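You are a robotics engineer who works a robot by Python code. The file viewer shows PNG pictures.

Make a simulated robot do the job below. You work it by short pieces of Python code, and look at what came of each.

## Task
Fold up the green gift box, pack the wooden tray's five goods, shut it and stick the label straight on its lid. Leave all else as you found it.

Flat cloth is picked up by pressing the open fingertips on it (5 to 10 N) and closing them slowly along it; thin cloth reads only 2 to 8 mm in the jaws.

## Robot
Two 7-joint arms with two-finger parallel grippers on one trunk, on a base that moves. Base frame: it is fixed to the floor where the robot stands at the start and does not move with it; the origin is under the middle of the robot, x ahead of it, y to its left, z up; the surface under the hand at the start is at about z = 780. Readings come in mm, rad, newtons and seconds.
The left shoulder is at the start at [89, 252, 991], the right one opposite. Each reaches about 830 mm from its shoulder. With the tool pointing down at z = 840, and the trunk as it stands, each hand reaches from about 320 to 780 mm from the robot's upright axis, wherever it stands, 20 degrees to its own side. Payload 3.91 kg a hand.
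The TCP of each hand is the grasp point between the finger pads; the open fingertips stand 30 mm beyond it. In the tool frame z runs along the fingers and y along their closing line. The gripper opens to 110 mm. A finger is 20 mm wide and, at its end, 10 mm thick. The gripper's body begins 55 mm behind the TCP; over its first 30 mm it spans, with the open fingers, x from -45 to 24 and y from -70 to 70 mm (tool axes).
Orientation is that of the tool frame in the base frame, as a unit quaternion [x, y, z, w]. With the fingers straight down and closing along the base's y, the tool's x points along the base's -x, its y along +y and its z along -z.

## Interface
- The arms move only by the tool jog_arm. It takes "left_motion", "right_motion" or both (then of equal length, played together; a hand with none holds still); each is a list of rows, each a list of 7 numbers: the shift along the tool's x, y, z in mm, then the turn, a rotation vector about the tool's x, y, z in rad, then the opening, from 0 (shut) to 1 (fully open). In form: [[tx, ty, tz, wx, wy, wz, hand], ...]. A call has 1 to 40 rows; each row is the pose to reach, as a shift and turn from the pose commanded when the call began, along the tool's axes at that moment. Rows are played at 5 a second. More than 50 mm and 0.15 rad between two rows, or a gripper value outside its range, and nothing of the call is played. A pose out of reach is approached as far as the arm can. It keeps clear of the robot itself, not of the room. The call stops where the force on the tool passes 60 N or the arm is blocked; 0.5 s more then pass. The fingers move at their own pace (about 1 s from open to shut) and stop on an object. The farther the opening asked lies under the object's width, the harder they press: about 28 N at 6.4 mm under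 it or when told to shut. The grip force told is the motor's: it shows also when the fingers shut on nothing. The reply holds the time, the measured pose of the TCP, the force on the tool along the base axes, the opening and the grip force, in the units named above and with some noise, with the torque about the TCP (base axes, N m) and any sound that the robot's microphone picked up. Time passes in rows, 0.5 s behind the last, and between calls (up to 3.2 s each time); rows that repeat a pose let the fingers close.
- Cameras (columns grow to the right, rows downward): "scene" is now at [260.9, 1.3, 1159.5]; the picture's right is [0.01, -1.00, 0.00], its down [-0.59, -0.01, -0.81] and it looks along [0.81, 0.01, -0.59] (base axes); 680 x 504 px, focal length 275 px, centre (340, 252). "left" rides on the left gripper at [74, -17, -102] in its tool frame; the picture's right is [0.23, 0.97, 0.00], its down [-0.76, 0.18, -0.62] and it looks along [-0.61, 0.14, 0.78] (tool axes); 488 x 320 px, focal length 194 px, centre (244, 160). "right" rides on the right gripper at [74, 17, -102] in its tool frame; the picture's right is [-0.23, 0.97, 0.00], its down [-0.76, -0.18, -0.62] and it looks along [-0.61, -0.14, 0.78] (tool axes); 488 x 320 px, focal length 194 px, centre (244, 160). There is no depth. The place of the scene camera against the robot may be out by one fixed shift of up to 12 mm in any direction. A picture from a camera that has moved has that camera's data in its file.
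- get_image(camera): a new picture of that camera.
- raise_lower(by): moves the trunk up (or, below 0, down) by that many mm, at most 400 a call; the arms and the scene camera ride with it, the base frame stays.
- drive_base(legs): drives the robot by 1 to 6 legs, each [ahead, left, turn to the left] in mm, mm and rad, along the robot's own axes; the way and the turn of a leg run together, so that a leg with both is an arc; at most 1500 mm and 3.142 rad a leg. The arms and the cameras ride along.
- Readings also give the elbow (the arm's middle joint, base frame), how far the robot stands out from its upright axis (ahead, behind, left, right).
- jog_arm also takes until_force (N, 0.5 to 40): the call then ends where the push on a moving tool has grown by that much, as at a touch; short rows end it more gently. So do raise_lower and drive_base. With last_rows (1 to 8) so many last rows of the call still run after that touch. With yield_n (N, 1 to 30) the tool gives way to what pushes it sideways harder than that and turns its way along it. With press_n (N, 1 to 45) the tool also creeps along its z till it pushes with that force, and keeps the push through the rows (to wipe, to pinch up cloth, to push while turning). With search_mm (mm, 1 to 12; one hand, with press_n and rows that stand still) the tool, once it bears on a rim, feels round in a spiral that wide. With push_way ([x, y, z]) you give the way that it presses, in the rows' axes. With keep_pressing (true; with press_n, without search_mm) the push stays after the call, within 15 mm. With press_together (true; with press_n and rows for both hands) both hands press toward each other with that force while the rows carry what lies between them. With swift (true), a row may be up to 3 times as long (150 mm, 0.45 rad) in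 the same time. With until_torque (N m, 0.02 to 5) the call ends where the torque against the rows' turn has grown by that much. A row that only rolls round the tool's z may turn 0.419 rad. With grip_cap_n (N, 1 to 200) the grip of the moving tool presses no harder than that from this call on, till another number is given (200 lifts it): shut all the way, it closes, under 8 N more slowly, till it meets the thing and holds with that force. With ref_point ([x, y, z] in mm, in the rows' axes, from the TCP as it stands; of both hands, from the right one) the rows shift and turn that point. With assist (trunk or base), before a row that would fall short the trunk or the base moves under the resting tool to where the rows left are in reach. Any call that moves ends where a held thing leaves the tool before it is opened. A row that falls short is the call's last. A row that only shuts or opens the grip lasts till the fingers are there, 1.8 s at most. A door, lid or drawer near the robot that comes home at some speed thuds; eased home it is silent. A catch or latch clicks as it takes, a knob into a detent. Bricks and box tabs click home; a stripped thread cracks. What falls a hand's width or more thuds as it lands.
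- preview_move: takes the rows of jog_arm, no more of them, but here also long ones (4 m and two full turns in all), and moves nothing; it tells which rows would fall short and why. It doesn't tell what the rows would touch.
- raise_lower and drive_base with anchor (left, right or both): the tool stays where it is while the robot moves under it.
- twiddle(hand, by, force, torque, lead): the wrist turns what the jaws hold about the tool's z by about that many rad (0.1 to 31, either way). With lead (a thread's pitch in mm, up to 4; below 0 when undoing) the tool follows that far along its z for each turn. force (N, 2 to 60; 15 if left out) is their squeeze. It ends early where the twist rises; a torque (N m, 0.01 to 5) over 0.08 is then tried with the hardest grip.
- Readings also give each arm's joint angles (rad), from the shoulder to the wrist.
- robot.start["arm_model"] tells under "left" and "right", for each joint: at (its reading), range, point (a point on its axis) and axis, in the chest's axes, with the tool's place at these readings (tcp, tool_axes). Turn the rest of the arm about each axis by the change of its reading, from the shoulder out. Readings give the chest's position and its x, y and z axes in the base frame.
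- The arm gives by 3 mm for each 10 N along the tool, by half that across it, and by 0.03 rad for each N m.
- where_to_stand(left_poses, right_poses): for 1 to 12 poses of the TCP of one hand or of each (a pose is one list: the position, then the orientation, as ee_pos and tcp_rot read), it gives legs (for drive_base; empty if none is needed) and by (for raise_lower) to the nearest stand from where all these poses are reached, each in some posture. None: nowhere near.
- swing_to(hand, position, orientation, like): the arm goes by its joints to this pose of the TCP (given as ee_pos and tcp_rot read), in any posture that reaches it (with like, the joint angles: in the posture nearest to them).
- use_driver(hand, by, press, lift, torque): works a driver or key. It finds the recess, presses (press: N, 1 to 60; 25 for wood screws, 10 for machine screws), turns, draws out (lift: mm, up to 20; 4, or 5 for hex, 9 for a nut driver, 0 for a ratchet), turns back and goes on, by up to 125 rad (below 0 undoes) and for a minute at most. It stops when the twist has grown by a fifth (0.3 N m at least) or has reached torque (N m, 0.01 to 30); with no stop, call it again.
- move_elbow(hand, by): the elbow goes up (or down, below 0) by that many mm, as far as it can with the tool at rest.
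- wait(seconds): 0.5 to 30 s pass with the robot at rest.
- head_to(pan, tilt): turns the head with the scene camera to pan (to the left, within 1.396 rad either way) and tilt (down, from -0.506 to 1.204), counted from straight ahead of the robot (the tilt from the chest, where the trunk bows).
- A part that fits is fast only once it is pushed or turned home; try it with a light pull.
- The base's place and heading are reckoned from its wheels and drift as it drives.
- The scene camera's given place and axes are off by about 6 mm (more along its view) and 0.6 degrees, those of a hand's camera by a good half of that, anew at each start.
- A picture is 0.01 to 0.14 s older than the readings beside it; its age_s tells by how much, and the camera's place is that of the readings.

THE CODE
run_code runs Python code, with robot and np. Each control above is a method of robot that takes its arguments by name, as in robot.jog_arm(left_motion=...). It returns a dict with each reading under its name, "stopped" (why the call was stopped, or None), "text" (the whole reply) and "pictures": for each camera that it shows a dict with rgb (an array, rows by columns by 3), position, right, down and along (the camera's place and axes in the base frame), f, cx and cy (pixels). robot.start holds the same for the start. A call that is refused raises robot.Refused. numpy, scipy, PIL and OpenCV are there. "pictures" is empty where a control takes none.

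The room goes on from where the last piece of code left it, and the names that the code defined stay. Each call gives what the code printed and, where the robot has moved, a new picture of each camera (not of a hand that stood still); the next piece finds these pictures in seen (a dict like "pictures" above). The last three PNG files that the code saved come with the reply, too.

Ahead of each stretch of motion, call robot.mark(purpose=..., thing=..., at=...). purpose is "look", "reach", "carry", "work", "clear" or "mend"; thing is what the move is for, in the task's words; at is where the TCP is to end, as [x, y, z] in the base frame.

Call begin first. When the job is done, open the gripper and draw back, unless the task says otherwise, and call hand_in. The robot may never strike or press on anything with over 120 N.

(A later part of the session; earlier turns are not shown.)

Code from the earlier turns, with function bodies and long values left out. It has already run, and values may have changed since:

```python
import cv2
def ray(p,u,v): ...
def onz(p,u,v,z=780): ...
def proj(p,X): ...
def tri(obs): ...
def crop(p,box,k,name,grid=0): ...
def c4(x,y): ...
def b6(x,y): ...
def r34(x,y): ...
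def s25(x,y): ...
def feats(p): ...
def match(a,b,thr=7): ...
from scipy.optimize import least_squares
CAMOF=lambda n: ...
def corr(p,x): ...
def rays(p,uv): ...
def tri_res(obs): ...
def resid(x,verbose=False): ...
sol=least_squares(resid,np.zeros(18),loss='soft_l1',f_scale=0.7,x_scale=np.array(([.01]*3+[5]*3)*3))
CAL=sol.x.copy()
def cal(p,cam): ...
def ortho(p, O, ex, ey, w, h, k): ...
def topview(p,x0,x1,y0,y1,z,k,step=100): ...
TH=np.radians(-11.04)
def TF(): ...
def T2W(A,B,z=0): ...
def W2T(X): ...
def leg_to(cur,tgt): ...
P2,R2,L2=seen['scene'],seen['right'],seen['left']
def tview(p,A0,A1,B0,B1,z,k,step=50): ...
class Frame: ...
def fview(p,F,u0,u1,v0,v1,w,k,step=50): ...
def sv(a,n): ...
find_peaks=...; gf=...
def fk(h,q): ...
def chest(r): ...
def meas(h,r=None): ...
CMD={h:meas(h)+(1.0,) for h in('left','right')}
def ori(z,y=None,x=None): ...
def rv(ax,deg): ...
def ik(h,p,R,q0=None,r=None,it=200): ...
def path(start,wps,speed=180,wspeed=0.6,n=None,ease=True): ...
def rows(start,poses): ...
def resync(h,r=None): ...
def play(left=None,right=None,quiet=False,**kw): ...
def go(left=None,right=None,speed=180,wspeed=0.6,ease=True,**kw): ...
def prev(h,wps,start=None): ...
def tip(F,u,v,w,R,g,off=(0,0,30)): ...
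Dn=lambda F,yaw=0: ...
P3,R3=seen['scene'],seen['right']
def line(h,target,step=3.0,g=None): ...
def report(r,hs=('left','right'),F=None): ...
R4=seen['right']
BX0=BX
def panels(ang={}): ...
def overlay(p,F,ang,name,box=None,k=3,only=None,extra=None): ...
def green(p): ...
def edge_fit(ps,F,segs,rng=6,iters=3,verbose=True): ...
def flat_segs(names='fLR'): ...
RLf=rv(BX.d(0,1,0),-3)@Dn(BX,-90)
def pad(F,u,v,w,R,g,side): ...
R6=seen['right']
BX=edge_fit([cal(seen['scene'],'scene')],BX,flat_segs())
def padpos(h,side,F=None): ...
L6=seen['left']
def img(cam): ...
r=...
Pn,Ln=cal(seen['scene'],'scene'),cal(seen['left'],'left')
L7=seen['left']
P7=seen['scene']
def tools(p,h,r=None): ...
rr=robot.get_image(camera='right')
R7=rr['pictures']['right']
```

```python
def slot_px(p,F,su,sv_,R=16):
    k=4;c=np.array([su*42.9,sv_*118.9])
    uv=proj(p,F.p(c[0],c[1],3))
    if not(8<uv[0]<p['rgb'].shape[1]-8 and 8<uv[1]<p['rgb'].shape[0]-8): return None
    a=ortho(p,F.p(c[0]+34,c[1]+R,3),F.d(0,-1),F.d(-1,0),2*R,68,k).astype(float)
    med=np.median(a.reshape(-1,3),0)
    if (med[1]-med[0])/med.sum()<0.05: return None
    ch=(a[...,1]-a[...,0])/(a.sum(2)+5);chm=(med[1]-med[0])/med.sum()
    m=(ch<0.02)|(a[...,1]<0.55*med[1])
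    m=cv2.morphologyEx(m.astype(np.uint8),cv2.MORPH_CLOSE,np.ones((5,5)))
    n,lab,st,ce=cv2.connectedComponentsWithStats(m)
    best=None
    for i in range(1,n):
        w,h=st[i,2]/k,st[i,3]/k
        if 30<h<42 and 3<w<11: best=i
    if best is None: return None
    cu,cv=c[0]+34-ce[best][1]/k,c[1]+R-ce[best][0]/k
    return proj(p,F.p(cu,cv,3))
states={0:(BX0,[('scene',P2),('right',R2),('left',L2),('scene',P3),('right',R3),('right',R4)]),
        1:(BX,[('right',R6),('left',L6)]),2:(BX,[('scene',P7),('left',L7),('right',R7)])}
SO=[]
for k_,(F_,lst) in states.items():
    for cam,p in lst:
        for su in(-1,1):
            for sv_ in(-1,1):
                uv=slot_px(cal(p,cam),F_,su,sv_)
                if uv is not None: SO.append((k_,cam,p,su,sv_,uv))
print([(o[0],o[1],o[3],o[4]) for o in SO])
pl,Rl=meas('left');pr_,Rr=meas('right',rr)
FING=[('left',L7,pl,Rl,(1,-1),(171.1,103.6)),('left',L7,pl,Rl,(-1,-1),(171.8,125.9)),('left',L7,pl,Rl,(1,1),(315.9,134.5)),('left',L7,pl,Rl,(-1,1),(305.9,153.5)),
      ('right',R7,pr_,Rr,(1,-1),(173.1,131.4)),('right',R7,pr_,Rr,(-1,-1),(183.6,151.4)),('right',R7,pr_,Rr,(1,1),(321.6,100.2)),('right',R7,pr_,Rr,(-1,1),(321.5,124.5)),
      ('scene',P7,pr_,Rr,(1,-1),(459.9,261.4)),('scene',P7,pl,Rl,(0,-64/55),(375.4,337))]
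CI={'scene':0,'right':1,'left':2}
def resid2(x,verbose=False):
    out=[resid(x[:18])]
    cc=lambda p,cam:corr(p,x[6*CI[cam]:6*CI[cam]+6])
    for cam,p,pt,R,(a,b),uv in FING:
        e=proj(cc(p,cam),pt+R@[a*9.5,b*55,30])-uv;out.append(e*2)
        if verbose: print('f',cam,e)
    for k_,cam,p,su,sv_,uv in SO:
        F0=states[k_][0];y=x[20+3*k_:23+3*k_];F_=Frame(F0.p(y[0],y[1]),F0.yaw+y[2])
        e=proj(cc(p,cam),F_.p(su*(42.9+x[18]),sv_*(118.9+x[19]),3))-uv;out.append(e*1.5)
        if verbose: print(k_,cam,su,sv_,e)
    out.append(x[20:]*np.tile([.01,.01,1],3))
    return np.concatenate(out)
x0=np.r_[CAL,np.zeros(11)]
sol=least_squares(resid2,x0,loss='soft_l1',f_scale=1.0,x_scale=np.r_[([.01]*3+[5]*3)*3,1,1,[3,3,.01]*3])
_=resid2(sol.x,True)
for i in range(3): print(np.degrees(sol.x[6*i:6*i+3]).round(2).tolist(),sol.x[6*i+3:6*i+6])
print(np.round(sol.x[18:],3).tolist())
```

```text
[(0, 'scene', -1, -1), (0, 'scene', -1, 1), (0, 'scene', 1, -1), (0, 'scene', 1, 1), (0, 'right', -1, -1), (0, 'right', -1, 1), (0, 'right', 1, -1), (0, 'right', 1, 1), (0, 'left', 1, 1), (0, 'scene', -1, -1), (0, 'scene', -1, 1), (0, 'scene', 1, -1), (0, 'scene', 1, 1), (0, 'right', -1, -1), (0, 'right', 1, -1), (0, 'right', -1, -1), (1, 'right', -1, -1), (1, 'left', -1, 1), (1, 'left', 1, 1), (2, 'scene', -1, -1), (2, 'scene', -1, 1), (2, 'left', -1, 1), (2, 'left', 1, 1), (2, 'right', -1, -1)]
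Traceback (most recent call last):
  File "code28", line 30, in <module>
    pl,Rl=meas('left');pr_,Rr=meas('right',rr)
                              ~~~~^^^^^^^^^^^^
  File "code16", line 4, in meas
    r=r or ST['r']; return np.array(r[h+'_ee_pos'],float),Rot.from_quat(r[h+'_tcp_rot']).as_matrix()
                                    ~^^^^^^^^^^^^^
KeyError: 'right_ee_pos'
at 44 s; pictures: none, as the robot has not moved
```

```python
pl,Rl=meas('left');pr_,Rr=meas('right')
FING=[('left',L7,pl,Rl,(1,-1),(171.1,103.6)),('left',L7,pl,Rl,(-1,-1),(171.8,125.9)),('left',L7,pl,Rl,(1,1),(315.9,134.5)),('left',L7,pl,Rl,(-1,1),(305.9,153.5)),
      ('right',R7,pr_,Rr,(1,-1),(173.1,131.4)),('right',R7,pr_,Rr,(-1,-1),(183.6,151.4)),('right',R7,pr_,Rr,(1,1),(321.6,100.2)),('right',R7,pr_,Rr,(-1,1),(321.5,124.5)),
      ('scene',P7,pr_,Rr,(1,-1),(459.9,261.4)),('scene',P7,pl,Rl,(0,-64/55),(375.4,337))]
CI={'scene':0,'right':1,'left':2}
def resid2(x,verbose=False):
    out=[resid(x[:18])]
    cc=lambda p,cam:corr(p,x[6*CI[cam]:6*CI[cam]+6])
    for cam,p,pt,R,(a,b),uv in FING:
        e=proj(cc(p,cam),pt+R@[a*9.5,b*55,30])-uv;out.append(e*2)
        if verbose: print('f',cam,e)
    for k_,cam,p,su,sv_,uv in SO:
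        F0=states[k_][0];y=x[20+3*k_:23+3*k_];F_=Frame(F0.p(y[0],y[1]),F0.yaw+y[2])
        e=proj(cc(p,cam),F_.p(su*(42.9+x[18]),sv_*(118.9+x[19]),3))-uv;out.append(e*1.5)
        if verbose: print(k_,cam,su,sv_,e)
    out.append(x[20:]*np.tile([.01,.01,1],3))
    return np.concatenate(out)
x0=np.r_[CAL,np.zeros(11)]
sol=least_squares(resid2,x0,loss='soft_l1',f_scale=1.0,x_scale=np.r_[([.01]*3+[5]*3)*3,1,1,[3,3,.01]*3])
_=resid2(sol.x,True)
for i in range(3): print(np.degrees(sol.x[6*i:6*i+3]).round(2).tolist(),sol.x[6*i+3:6*i+6])
print(np.round(sol.x[18:],3).tolist())
```

```text
f left [ 0.7 -0.3]
f left [-0.1  0.8]
f left [ 0.1 -0.1]
f left [-0.1  0. ]
f right [-0.3  0.1]
f right [-0.4 -0.1]
f right [ 0.6 -0.5]
f right [ 0.3 -0.3]
f scene [-0.1  0.9]
f scene [-0.9 -0.5]
0 scene -1 -1 [0.4 0.7]
0 scene -1 1 [ 0.  -0.5]
0 scene 1 -1 [1.2 1. ]
0 scene 1 1 [0.7 0.3]
0 right -1 -1 [ 0.2 -0.4]
0 right -1 1 [0.5 0.5]
0 right 1 -1 [-0.2 -0.6]
0 right 1 1 [ 0.  -0.3]
0 left 1 1 [ 0.4 -0.6]
0 scene -1 -1 [0.6 0.8]
0 scene -1 1 [ 0.1 -0.2]
0 scene 1 -1 [1.1 0.7]
0 scene 1 1 [0.7 0.3]
0 right -1 -1 [-0.4 -0.3]
0 right 1 -1 [18.6 12.4]
0 right -1 -1 [0.9 0.6]
1 right -1 -1 [-2.   0.1]
1 left -1 1 [-0.1 -0. ]
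1 left 1 1 [ 2.1 -0.5]
2 scene -1 -1 [-0.6  0.5]
2 scene -1 1 [-0.6 -0.1]
2 left -1 1 [-0.2  0.5]
2 left 1 1 [-0.2  0.4]
2 right -1 -1 [ 0.5 -0.1]
[-0.5, 0.27, -0.26] [-3.4  6.7 18.9]
[-0.11, -0.07, -0.12] [-2.3 -2.   5.5]
[0.27, -0.22, -0.24] [0.2 0.7 2. ]
[-1.184, -0.796, -4.725, 7.436, -0.003, -7.673, 6.984, 0.011, -3.705, 7.156, -0.015]
at 44 s; pictures: none, as the robot has not moved
```

```python
CAL=sol.x[:18].copy()
def st_frame(k_):
    F0=states[k_][0];y=sol.x[20+3*k_:23+3*k_];return Frame(F0.p(y[0],y[1]),F0.yaw+y[2])
B0n=st_frame(0);BX=st_frame(2)
for nm,pp in (('R',cal(R2,'right')),('P',cal(P2,'scene'))):
    im=ortho(pp,B0n.p(20,300,3),B0n.d(0,-1),B0n.d(-1,0),600,40,4).astype(float)
    vv=300-np.arange(im.shape[1])/4;gg=im[...,1].mean(0);rr_=im[...,0].mean(0)
    pk,_=find_peaks(gf(gg,16)-gg,prominence=2); print(nm,'v',vv[pk],'edges',vv[find_peaks(abs(np.gradient(gf(rr_,2))),height=3)[0]])
    im=ortho(pp,B0n.p(420,105,3),B0n.d(0,-1),B0n.d(-1,0),40,600,4).astype(float)
    uu=420-np.arange(im.shape[0])/4;gg=im[...,1].mean(1);rr_=im[...,0].mean(1)
    pk,_=find_peaks(gf(gg,16)-gg,prominence=2); print(nm,'u',uu[pk],'edges',uu[find_peaks(abs(np.gradient(gf(rr_,2))),height=2)[0]])
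sv(fview(cal(L7,'left'),BX,-170,110,40,220,3,5,step=20),'a.png')
sv(fview(cal(P2,'scene'),B0n,60,410,-300,300,3,2.6),'b.png')
print(W2T(BX.o),np.degrees(BX.yaw-TH),padpos('left',-1),BX.inv(meas('right')[0]))
```

```text
R v [ 281.5  206.2  199.8  122.8 -127.2 -170.2 -205.5 -233.8 -284.2] edges [ 283.  -286.5]
R u [ 303.   289.5  156.2  113.    81.5  -80.8 -132.5 -156.5] edges [ 299.8 -157.5]
P v [ 283.2  228.2  207.8  201.   124.2 -125.8 -164.  -203.5 -224.  -282.2] edges [ 285.  -284.2]
P u [ 391.5  374.5  315.5  157.2   82.5  -80.  -115.  -157. ] edges [ 387.5 -155.8 -158.2]
[390.4 898.7 780. ] -4.688336860126411 [-148.8   82.4   20.8] [ 19.1 -60.9  32.3]
at 44 s; pictures: a.png, b.png
```

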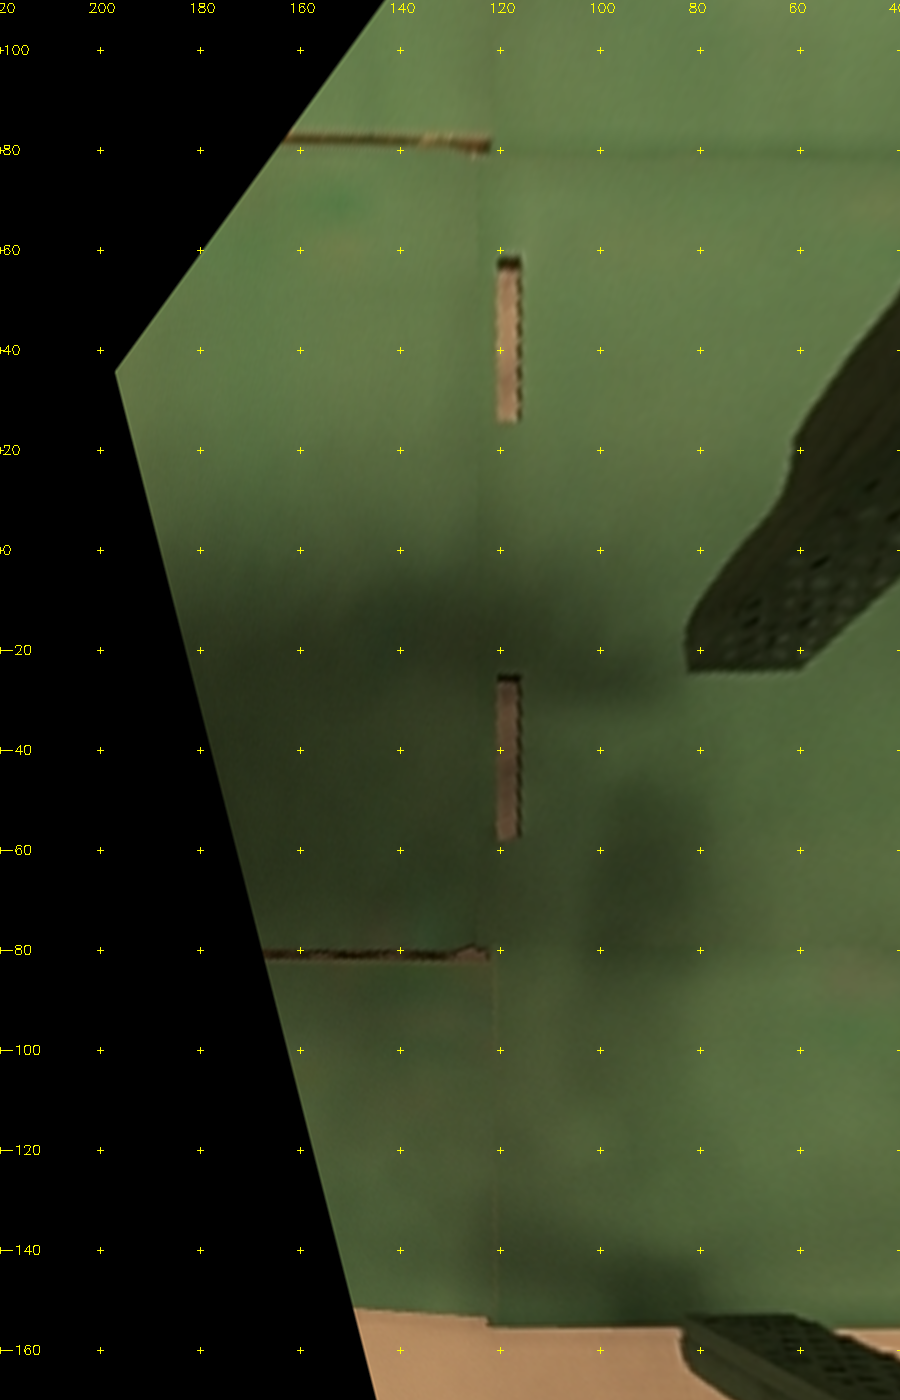

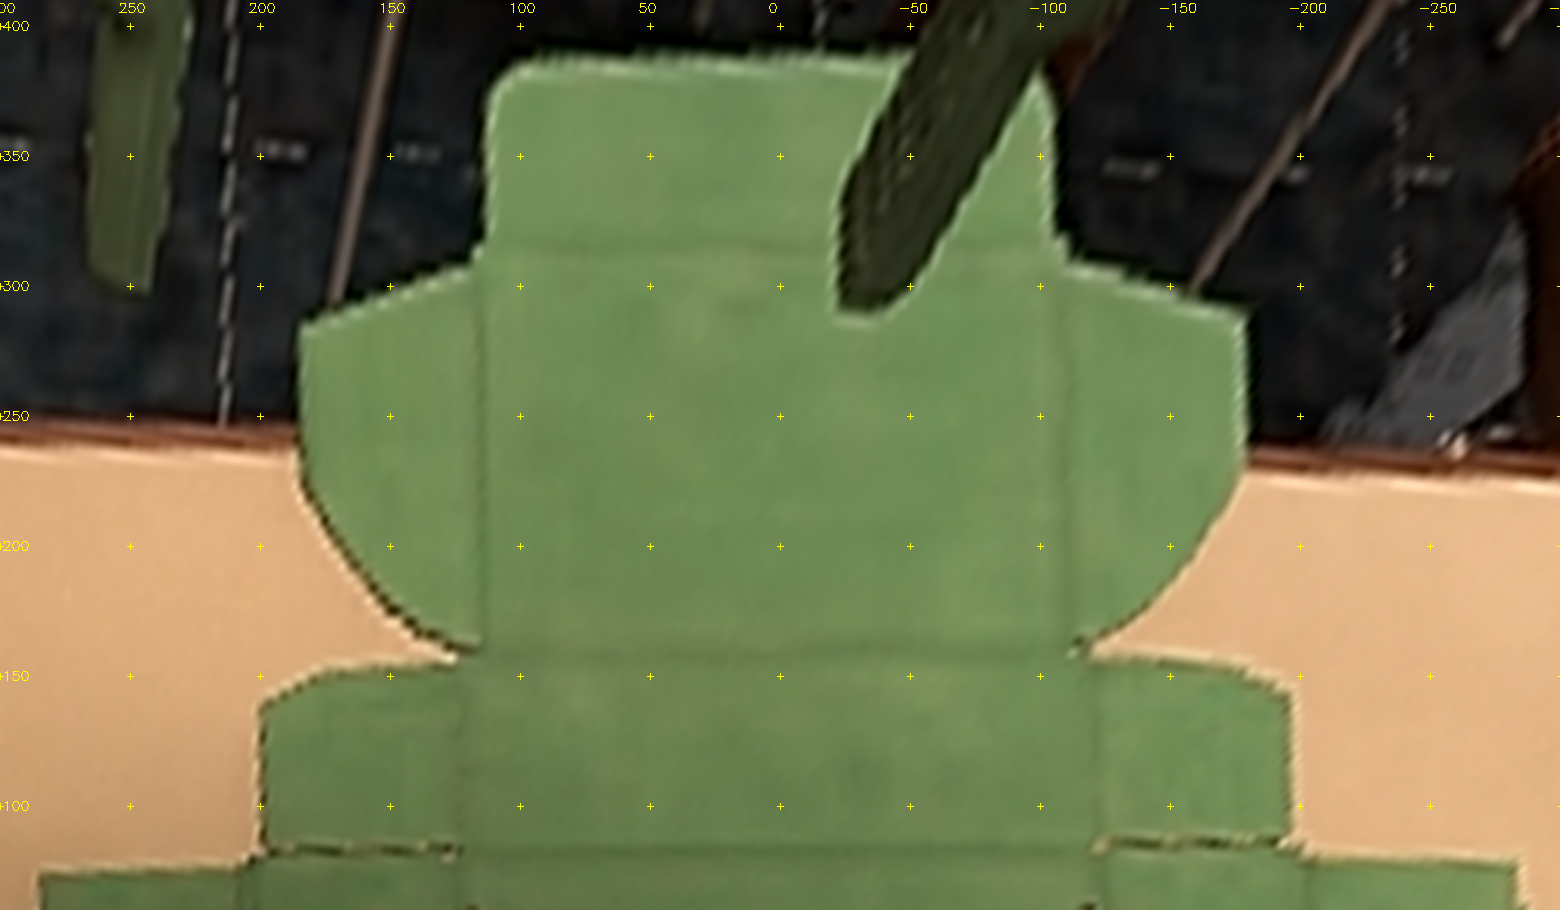

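```python
HU,HV=80.,124.5
def panels(ang={}):
    A=lambda k:ang.get(k,0.)
    out={};w0=2.0
    def H(p,ax,deg):
        R=rv(ax,deg);M=np.eye(4);M[:3,:3]=R;p=np.array(p,float);M[:3,3]=p-R@p;return M
    def ap(M,pts):
        pts=np.array([[a,b,w0] for a,b in pts],float);return pts@M[:3,:3].T+M[:3,3]
    I=np.eye(4);E=121.5
    out['base']=ap(I,[(-HU,-HV),(HU,-HV),(HU,HV),(-HU,HV)])
    Mf=H([-HU,0,w0],[0,1,0],A('f'));Mb=H([HU,0,w0],[0,-1,0],A('b'))
    out['f']=ap(Mf,[(-HU,-E),(-155.5,-E),(-155.5,-10),(-147,-5),(-147,5),(-155.5,10),(-155.5,E),(-HU,E)])
    out['b']=ap(Mb,[(HU,-E),(156,-E),(156,E),(HU,E)])
    Ml=Mb@H([156,0,w0],[0,-1,0],A('lid'));out['lid']=ap(Ml,[(156,-113),(314,-113),(314,113),(156,113)])
    Mt=Ml@H([314,0,w0],[0,-1,0],A('tuck'));out['tuck']=ap(Mt,[(314,-109),(375,-107),(386,-96),(386,96),(375,107),(314,109)])
    for sg,n in((1,'L'),(-1,'R')):
        for su,m,Mw in((-1,'f',Mf),(1,'b',Mb)):
            Me=Mw@H([0,sg*E,w0],[sg,0,0],A('e'+m+n))
            out['e'+m+n]=ap(Me,[(su*82.5,sg*E),(su*83,sg*198),(su*138,sg*198),(su*150.5,sg*174),(su*153.5,sg*E)])
        Mo=H([0,sg*HV,w0],[sg,0,0],A('o'+n));out['o'+n]=ap(Mo,[(-80.5,sg*HV),(-80.5,sg*201),(80.5,sg*201),(80.5,sg*HV)])
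        a1=A('i'+n)/2 if 's'+n not in ang else A('s'+n)
        Ms=Mo@H([0,sg*201,w0],[sg,0,0],a1);out['s'+n]=ap(Ms,[(-78,sg*201),(-78,sg*207.5),(78,sg*207.5),(78,sg*201)])
        Mi=Ms@H([0,sg*207.5,w0],[sg,0,0],A('i'+n)-a1);out['i'+n]=ap(Mi,[(-77.5,sg*207.5),(-74.5,sg*283.5),(74.5,sg*283.5),(77.5,sg*207.5)])
        Md=Ml@H([0,sg*113,w0],[sg,0,0],A('d'+n));out['d'+n]=ap(Md,[(160,sg*113),(168,sg*138),(190,sg*163),(225,sg*182),(285,sg*182),(309,sg*113)])
        for su in(-1,1): out['slot%s%d'%(n,su)]=ap(I,[(su*25.5,sg*115.5),(su*58.5,sg*115.5),(su*58.5,sg*120.7),(su*25.5,sg*120.7)])
    return out
def flat_segs(names='fLR'):
    S=[];w=1.5
    if 'f' in names:
        S+=[((-155.5,-120,w),(-155.5,-15,w),(-1,0,0)),((-155.5,15,w),(-155.5,120,w),(-1,0,0))]
    for sg,n in((1,'L'),(-1,'R')):
        if 'f' in names: S+=[((-90,sg*198,w),(-136,sg*198,w),(0,sg,0))]
        if n in names: S+=[((-20,sg*283.5,w),(20,sg*283.5,w),(0,sg,0)),((-77.5,sg*212,w),(-74.5,sg*281,w),(-1,0,0)),((77.5,sg*212,w),(74.5,sg*281,w),(1,0,0))]
    return S
F=edge_fit([cal(P7,'scene')],BX,flat_segs())
RLs=rv(BX.d(1,0,0),-3)@Dn(BX)
t=pad(BX,8,291,6,RLs,1,1);print([BX.inv(t[0]+t[1]@[0,sg*55,30]) for sg in(-1,1)])
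robot.mark(purpose="reach",thing="left side flap of the green gift box",at=list(t[0]))
r=go(left=[tip(BX,-70,170,45,Dn(BX,-45),1),t],speed=150,wspeed=0.65)
r=play(left=line('left',pad(BX,8,291,-4,RLs,1,1),1.5),until_force=2.5)
print(padpos('left',1))
Ln=img('left');overlay(Ln,BX,{},'a.png',k=3)
```

```text
fit 64 rms 0.79 T [391.6 896.  780. ] yaw -4.57
[array([  8. , 181.2,  11.8]), array([  8., 291.,   6.])]
 left: tcp[  7.1 237.8  39.4] tip[  7.  236.4   9.4] F[-0.1 -0.  -0.5] T[-0.03, 0.02, 0.02] w110.1 g0.1 q[1.8, 0.28, -1.53, 1.34, 1.37, -1.45, 0.96] elbT[ 244.8 1393.7 1039.9]
  >> ['right_still pressing with: 25']
 left: tcp[  7.6 236.8  32.2] tip[  7.6 235.4   2.2] F[-1.   0.3  1.2] T[0.02, -0.0, 0.01] w110.1 g0.1 q[1.79, 0.28, -1.53, 1.33, 1.36, -1.44, 0.96] elbT[ 244.5 1390.8 1038.8]
  >> ['right_still pressing with: 25', "stopped in row 7 (left hand): the force on the tool changed by as much as was asked; the commanded pose now lies on the row's line, as far along as the tool got"]
[  7.7 290.4  -0.3]
at 49 s; pictures: scene, left, a.png
```

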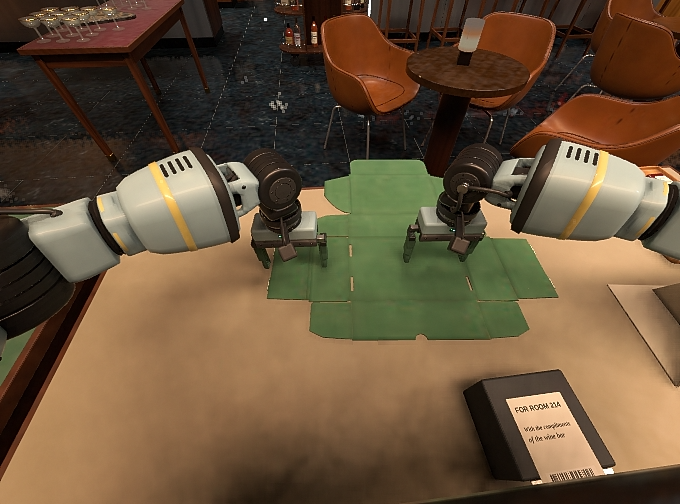

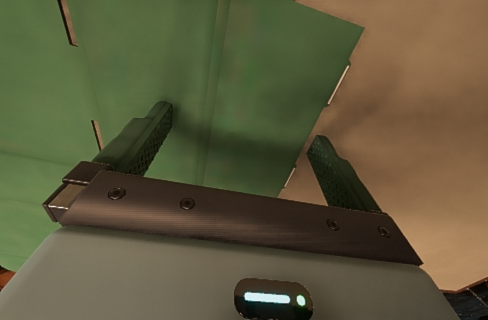

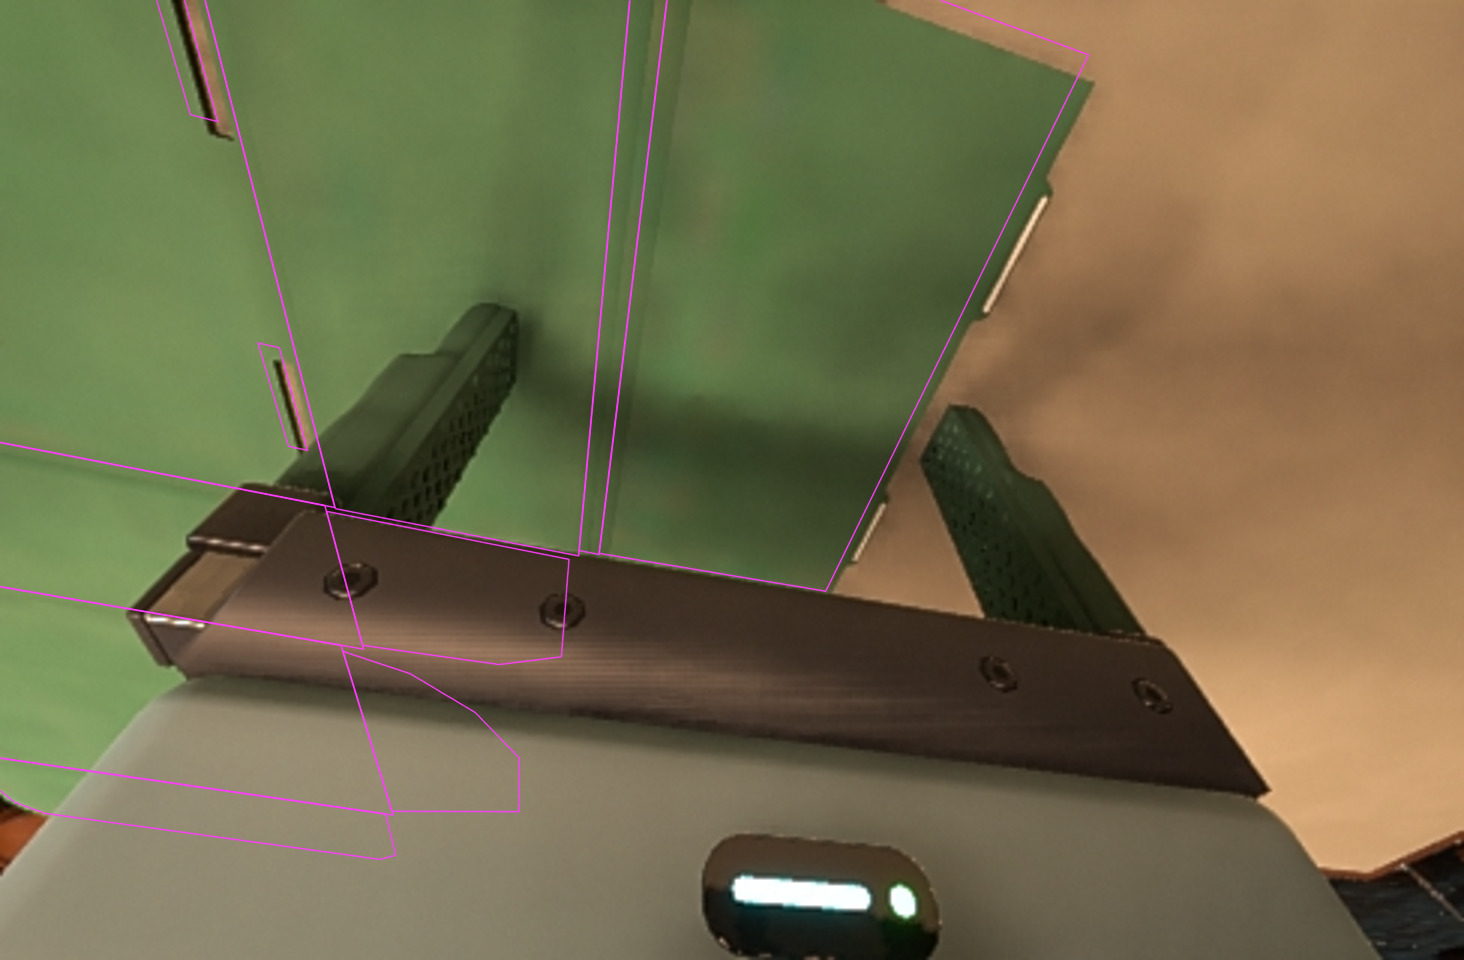

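```python
L8,P8=seen['left'],seen['scene']
R8=robot.get_image(camera='right')['pictures']['right']
print(np.abs(R8['rgb'].astype(float)-R7['rgb']).mean(),slot_px(cal(R7,'right'),BX,-1,-1),slot_px(cal(R8,'right'),BX,-1,-1))
SO=[o for i,o in enumerate(SO) if i not in(14,18)]
for cam,p in(('left',L8),('scene',P8)):
    for su in(-1,1):
        for sv_ in(-1,1):
            uv=slot_px(cal(p,cam),BX,su,sv_)
            if uv is not None: SO.append((2,cam,p,su,sv_,uv));print(cam,su,sv_,uv)
# flap corner and tab ends seen by both cameras
crop(P8,(255,225,365,345),10,'a.png',grid=10)
crop(L8,(0,0,400,200),4,'b.png',grid=20)
```

```text
4.401259392076502 [130.3  58.3] [130.3  58.2]
left 1 1 [ 98.3 135.9]
scene -1 -1 [468.6 282.6]
scene -1 1 [351.6 283.4]
scene 1 1 [350.1 250. ]
at 49 s; pictures: a.png, b.png
```

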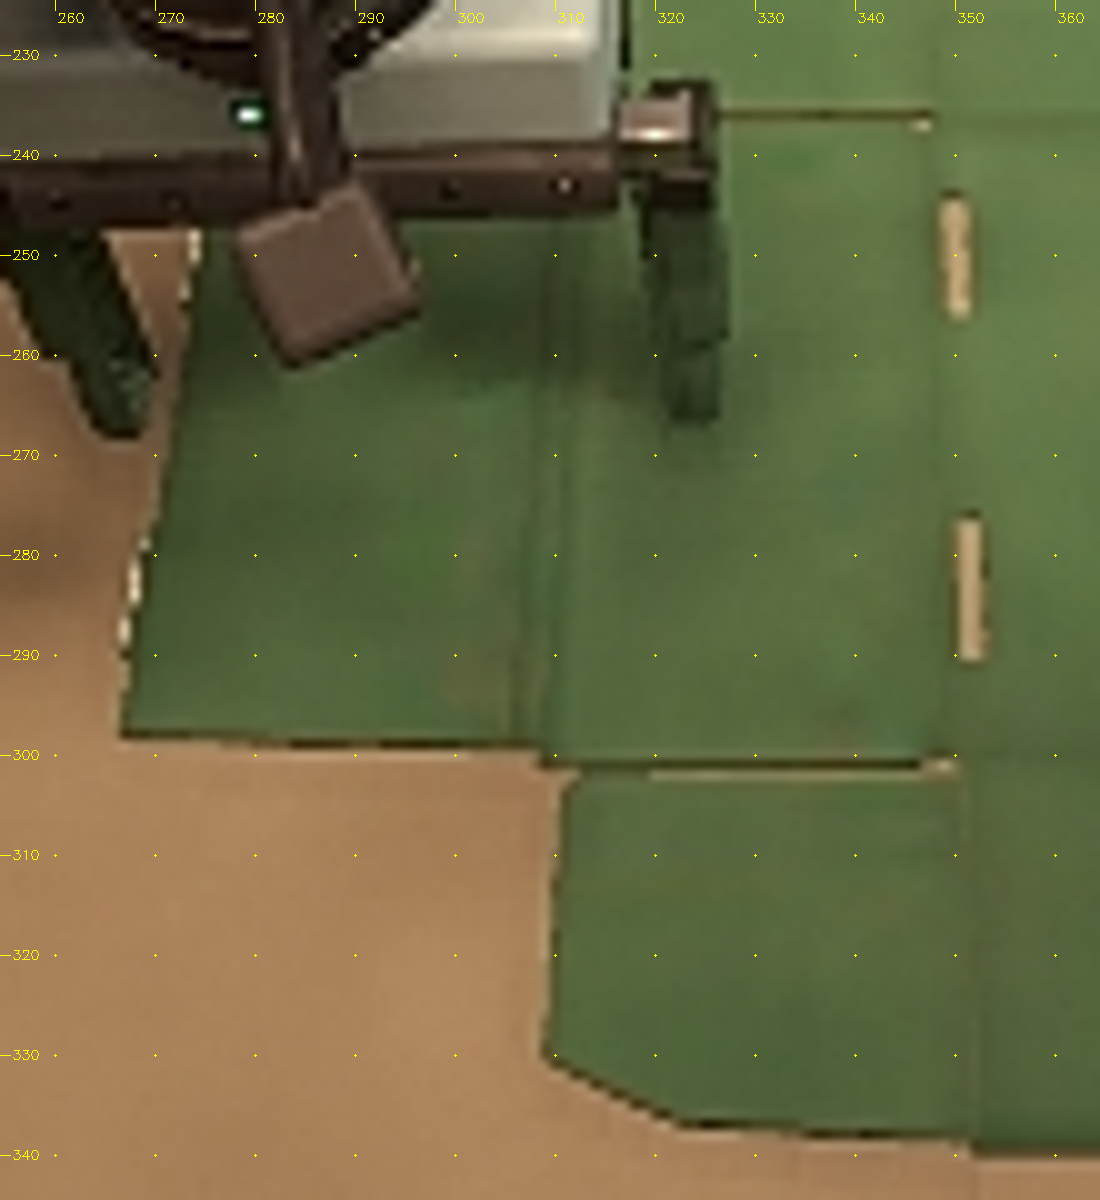

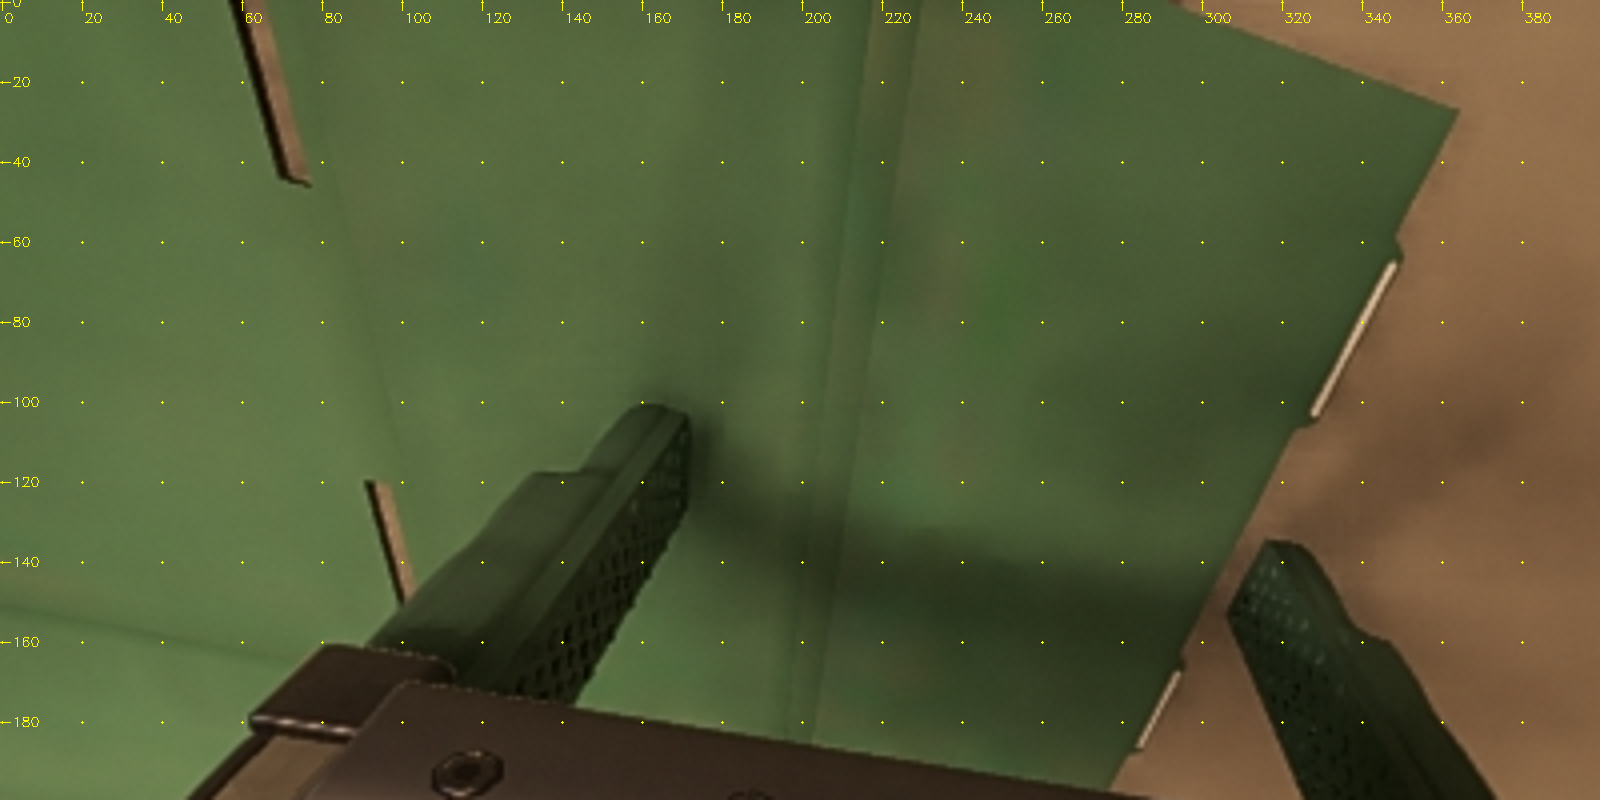

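```python
pl8,Rl8=meas('left')
FING+=[('scene',P8,pl8,Rl8,(1,1),(268.3,268)),('scene',P8,pl8,Rl8,(1,-1),(321.3,266.5))]
EXTRA=[[('left',L8,(364,26.5)),('scene',P8,(266.3,298.2))],[('left',L8,(337.5,84)),('scene',P8,(267.6,284.5))],[('left',L8,(73,44.8)),('scene',P8,(351.4,276.0))],
 [('left',L7,(170.0,48.5)),('scene',P8,(351.6,339.3))]]
def resid3(x,verbose=False):
    out=[resid2(x,verbose)]
    for obs in EXTRA:
        cs=[corr(p,x[6*CI[c]:6*CI[c]+6]) for c,p,_ in obs]
        pts=[onz(c,*o[2],782.3) for c,o in zip(cs,obs)]
        out.append((pts[0]-pts[1])[:2]*1.5)
        if verbose: print('x',pts[0]-pts[1],BX.inv(pts[0]))
    return np.concatenate(out)
sol=least_squares(resid3,sol.x,loss='soft_l1',f_scale=1.5,x_scale=np.r_[([.01]*3+[5]*3)*3,1,1,[3,3,.01]*3])
_=resid3(sol.x,True)
for i in range(3): print(np.degrees(sol.x[6*i:6*i+3]).round(2).tolist(),sol.x[6*i+3:6*i+6])
print(np.round(sol.x[18:],3).tolist())
```

```text
f left [2.2 0.1]
f left [1.2 1. ]
f left [-0.1  0.4]
f left [-0.3  0.2]
f right [-0.9 -0. ]
f right [-1.  -0.2]
f right [ 0.7 -0.6]
f right [ 0.2 -0.4]
f scene [0.6 1.4]
f scene [-0.2 -0.2]
f scene [0.9 0.2]
f scene [0.  0.4]
0 scene -1 -1 [0.8 1. ]
0 scene -1 1 [0.3 0.1]
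0 scene 1 -1 [0.9 0.5]
0 scene 1 1 [0.5 0. ]
0 right -1 -1 [-0.6 -0.6]
0 right -1 1 [ 0.2 -0.2]
0 right 1 -1 [-0.   0.2]
0 right 1 1 [0.3 0.2]
0 left 1 1 [ 0.9 -0.1]
0 scene -1 -1 [0.9 1.1]
0 scene -1 1 [0.3 0.4]
0 scene 1 -1 [0.8 0.2]
0 scene 1 1 [ 0.5 -0. ]
0 right -1 -1 [ 0.1 -0.1]
0 right -1 -1 [1.5 0.8]
1 right -1 -1 [-0.7  0.3]
1 left -1 1 [ 0.2 -1. ]
2 scene -1 -1 [-0.2  0.7]
2 scene -1 1 [-0.3  0.4]
2 left -1 1 [-0.3  0.3]
2 left 1 1 [1.4 0.5]
2 right -1 -1 [0.7 0.1]
2 left 1 1 [-1.4 -0.3]
2 scene -1 -1 [-0.1  0.7]
2 scene -1 1 [-0.3  0.4]
2 scene 1 1 [-0.2  0.2]
x [2.3 1.2 0. ] [-72.3 286.2   2.3]
x [3.  0.4 0. ] [-40.5 288.    2.3]
x [0.5 1.  0. ] [-22.9 119.2   2.3]
x [-0.6  1.   0. ] [-156.2  122.5    2.3]
[-0.46, 0.18, -0.31] [-4.1  6.4 18.2]
[-0.15, 0.14, -0.14] [-2.6 -2.1  6. ]
[0.23, 0.06, -0.34] [-1.   0.6  0.4]
[0.159, -0.548, -3.257, 8.452, 0.001, -6.124, 8.41, 0.015, -2.273, 7.942, -0.011]
at 49 s; pictures: none, as the robot has not moved
```

```python
CAL=sol.x[:18].copy();BX=st_frame(2)
print(padpos('left',1))
p0,R0_,g0=CMD['left']
robot.mark(purpose="work",thing="left side flap of the green gift box",at=list(p0+BX.d(0,-6,12)))
r=play(left=line('left',(p0+BX.d(0,-10,0.2),R0_,1),1.5),until_force=5)
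print(padpos('left',1))
p0,R0_,g0=CMD['left']
pp=[CMD['left']]*4+[(p0+BX.d(0,-76+np.sqrt(76**2-h*h),h),R0_,g0) for h in(2,5,8,12)]
r=play(left=pp,press_n=10,push_way=list(R0_.T@BX.d(0,-1,0)),keep_pressing=False)
print(padpos('left',1))
```

```text
[  7.5 289.6  -0.3]
 left: tcp[  7.4 230.6  33.8] tip[  7.3 229.4   3.8] F[ 0.7  2.6 -0.5] T[0.14, -0.01, 0.03] w110.1 g0.1 q[1.79, 0.26, -1.53, 1.32, 1.35, -1.45, 0.96] elbT[ 240.9 1385.7 1039. ]
  >> ['right_still pressing with: 25', "stopped in row 7 (left hand): the force on the tool changed by as much as was asked; the commanded pose now lies on the row's line, as far along as the tool got"]
[  7.8 284.4   1.5]
 left: tcp[  7.5 230.5  45.2] tip[  7.4 229.5  15.2] F[-0.7  9.7  0.4] T[0.29, -0.01, 0.03] w110.1 g0.0 q[1.81, 0.26, -1.52, 1.32, 1.36, -1.48, 0.98] elbT[ 243.5 1386.6 1042.6]
  >> ['right_still pressing with: 25']
[  7.3 284.5  13.4]
at 53 s; pictures: scene, left
```

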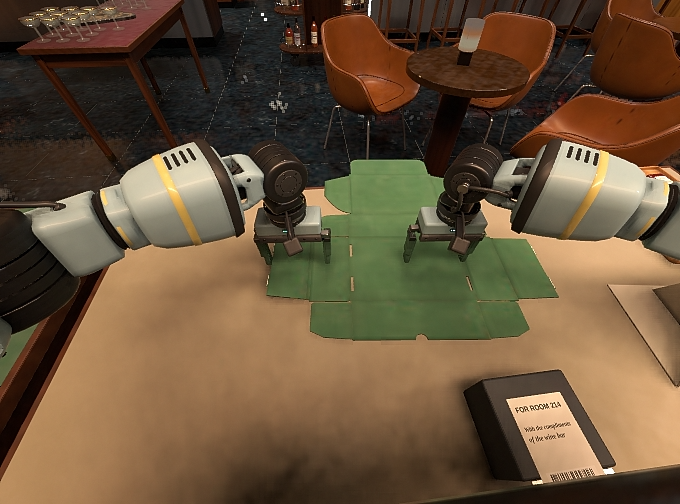

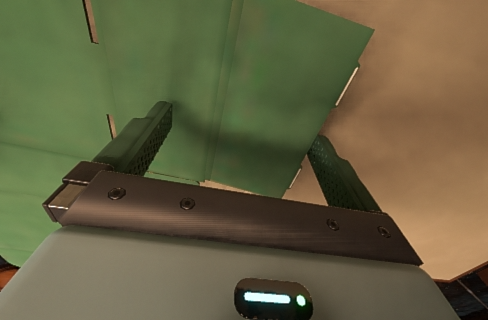

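```python
Pn,Ln=cal(seen['scene'],'scene'),cal(seen['left'],'left')
overlay(Pn,BX,{'oL':4.5},'a.png',(255,225,365,345),10)
overlay(Ln,BX,{'oL':4.5},'b.png',(0,0,400,220),4)
```

```text
at 53 s; pictures: a.png, b.png
```

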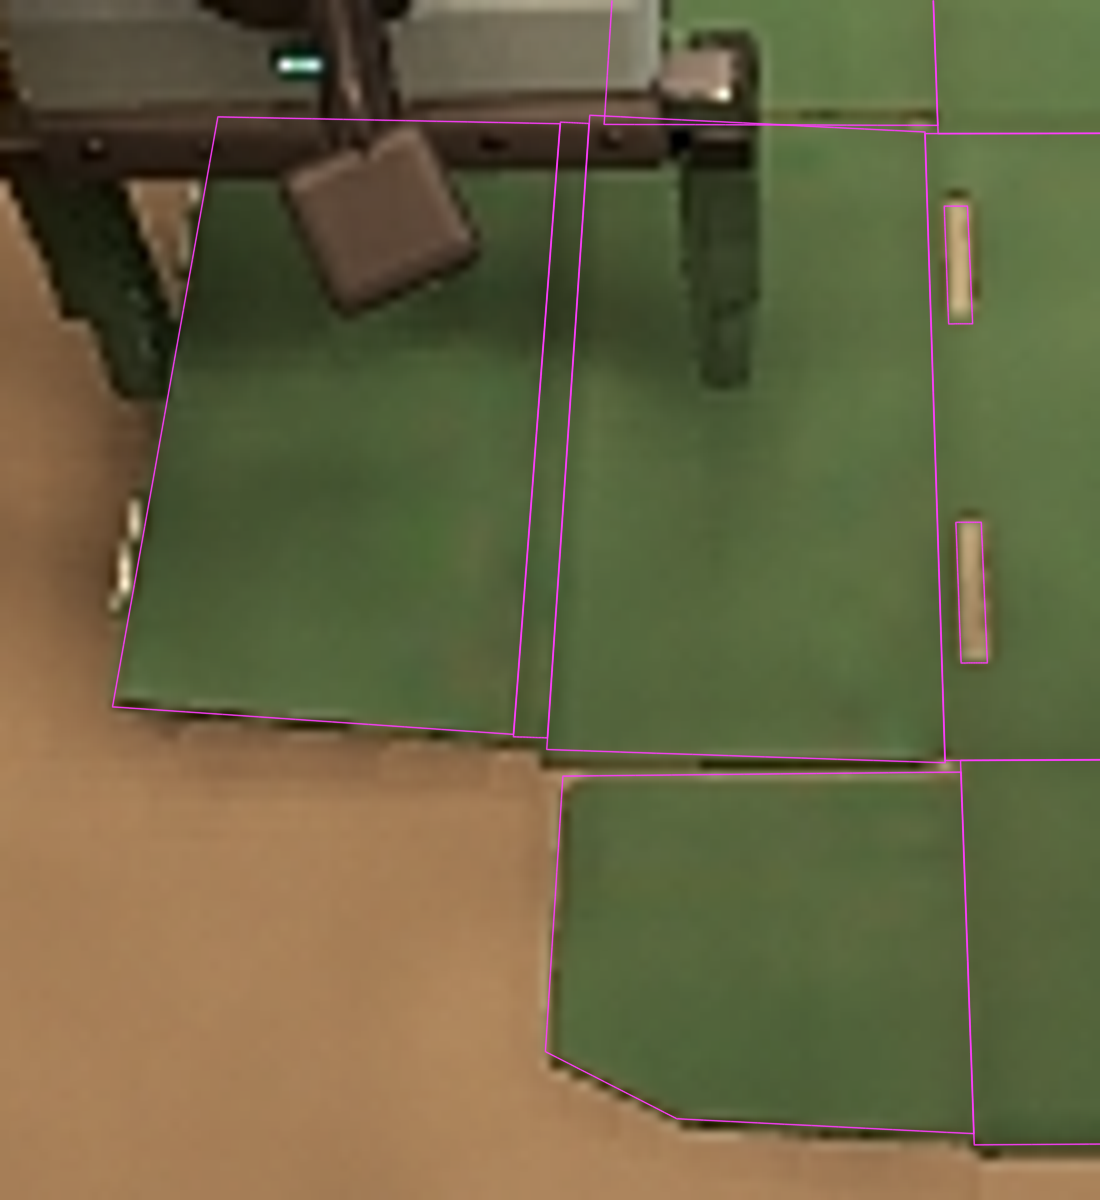

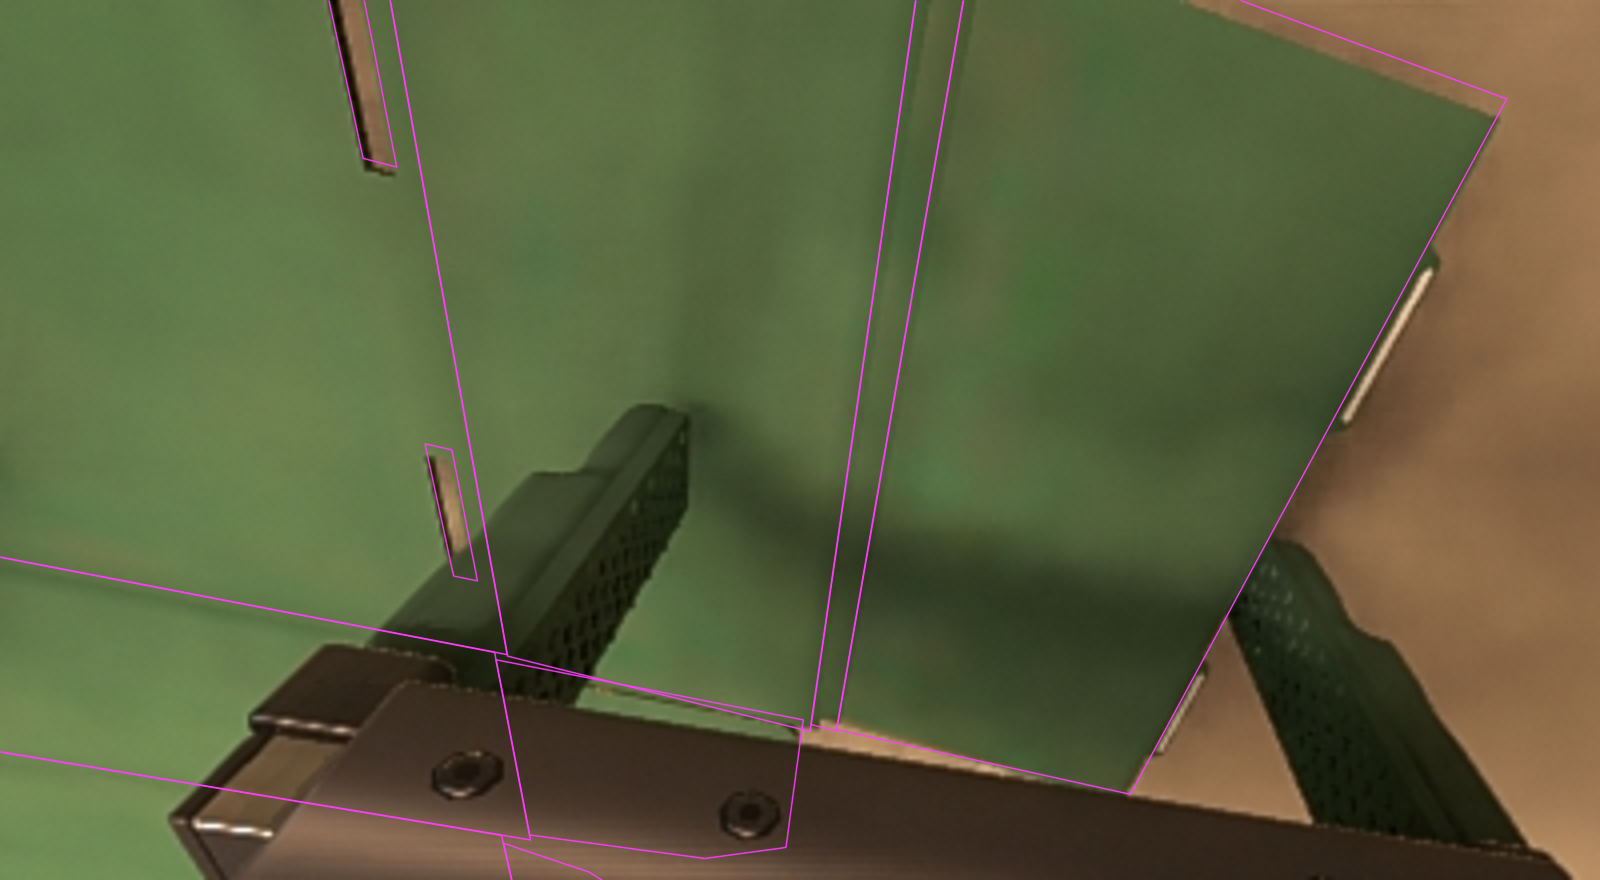

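```python
pz=padpos('left',1);p0,R0_,g0=CMD['left']
rad=80.5;a0=np.arcsin((pz[2]-1.5)/rad)
def arc_d(a): return BX.d(0,rad*(np.cos(a)-np.cos(a0)),rad*(np.sin(a)-np.sin(a0)))
robot.mark(purpose="work",thing="left inner wall of the green gift box",at=list(pad(BX,8,178,60,RLs,1,1)[0]))
pp=[(p0+arc_d(np.radians(a)),R0_,1) for a in(13,19,26,34,42,50,58)]
pe=pp[-1][0]
pp+=[(pe+BX.d(0,dv,dw),R0_,1) for dv,dw in((-12,2),(-26,1),(-42,-3),(-56,-7),(-64,-10))]
r=play(left=pp,press_n=4,push_way=list(R0_.T@BX.d(0,-1,0)))
print(padpos('left',1))
Pa,La=img('scene'),img('left')
overlay(Pa,BX,{'iL':115},'a.png',(255,185,405,345),7,only=['iL','oL','sL'])
overlay(La,BX,{'iL':115},'b.png',k=3,only=['iL','oL','sL'])
```

```text
left: tcp[  5.7 138.8  93.7] tip[  5.7 137.4  63.7] F[0.6 0.2 0.2] T[0.01, 0.0, -0.05] w110.1 g0.0 q[1.86, 0.03, -1.46, 1.18, 1.38, -1.56, 1.04] elbT[ 252.1 1311.1 1059.9]
  >> ['right_still pressing with: 25']
[  5.9 192.4  61.3]
at 56 s; pictures: scene, left, a.png, b.png
```

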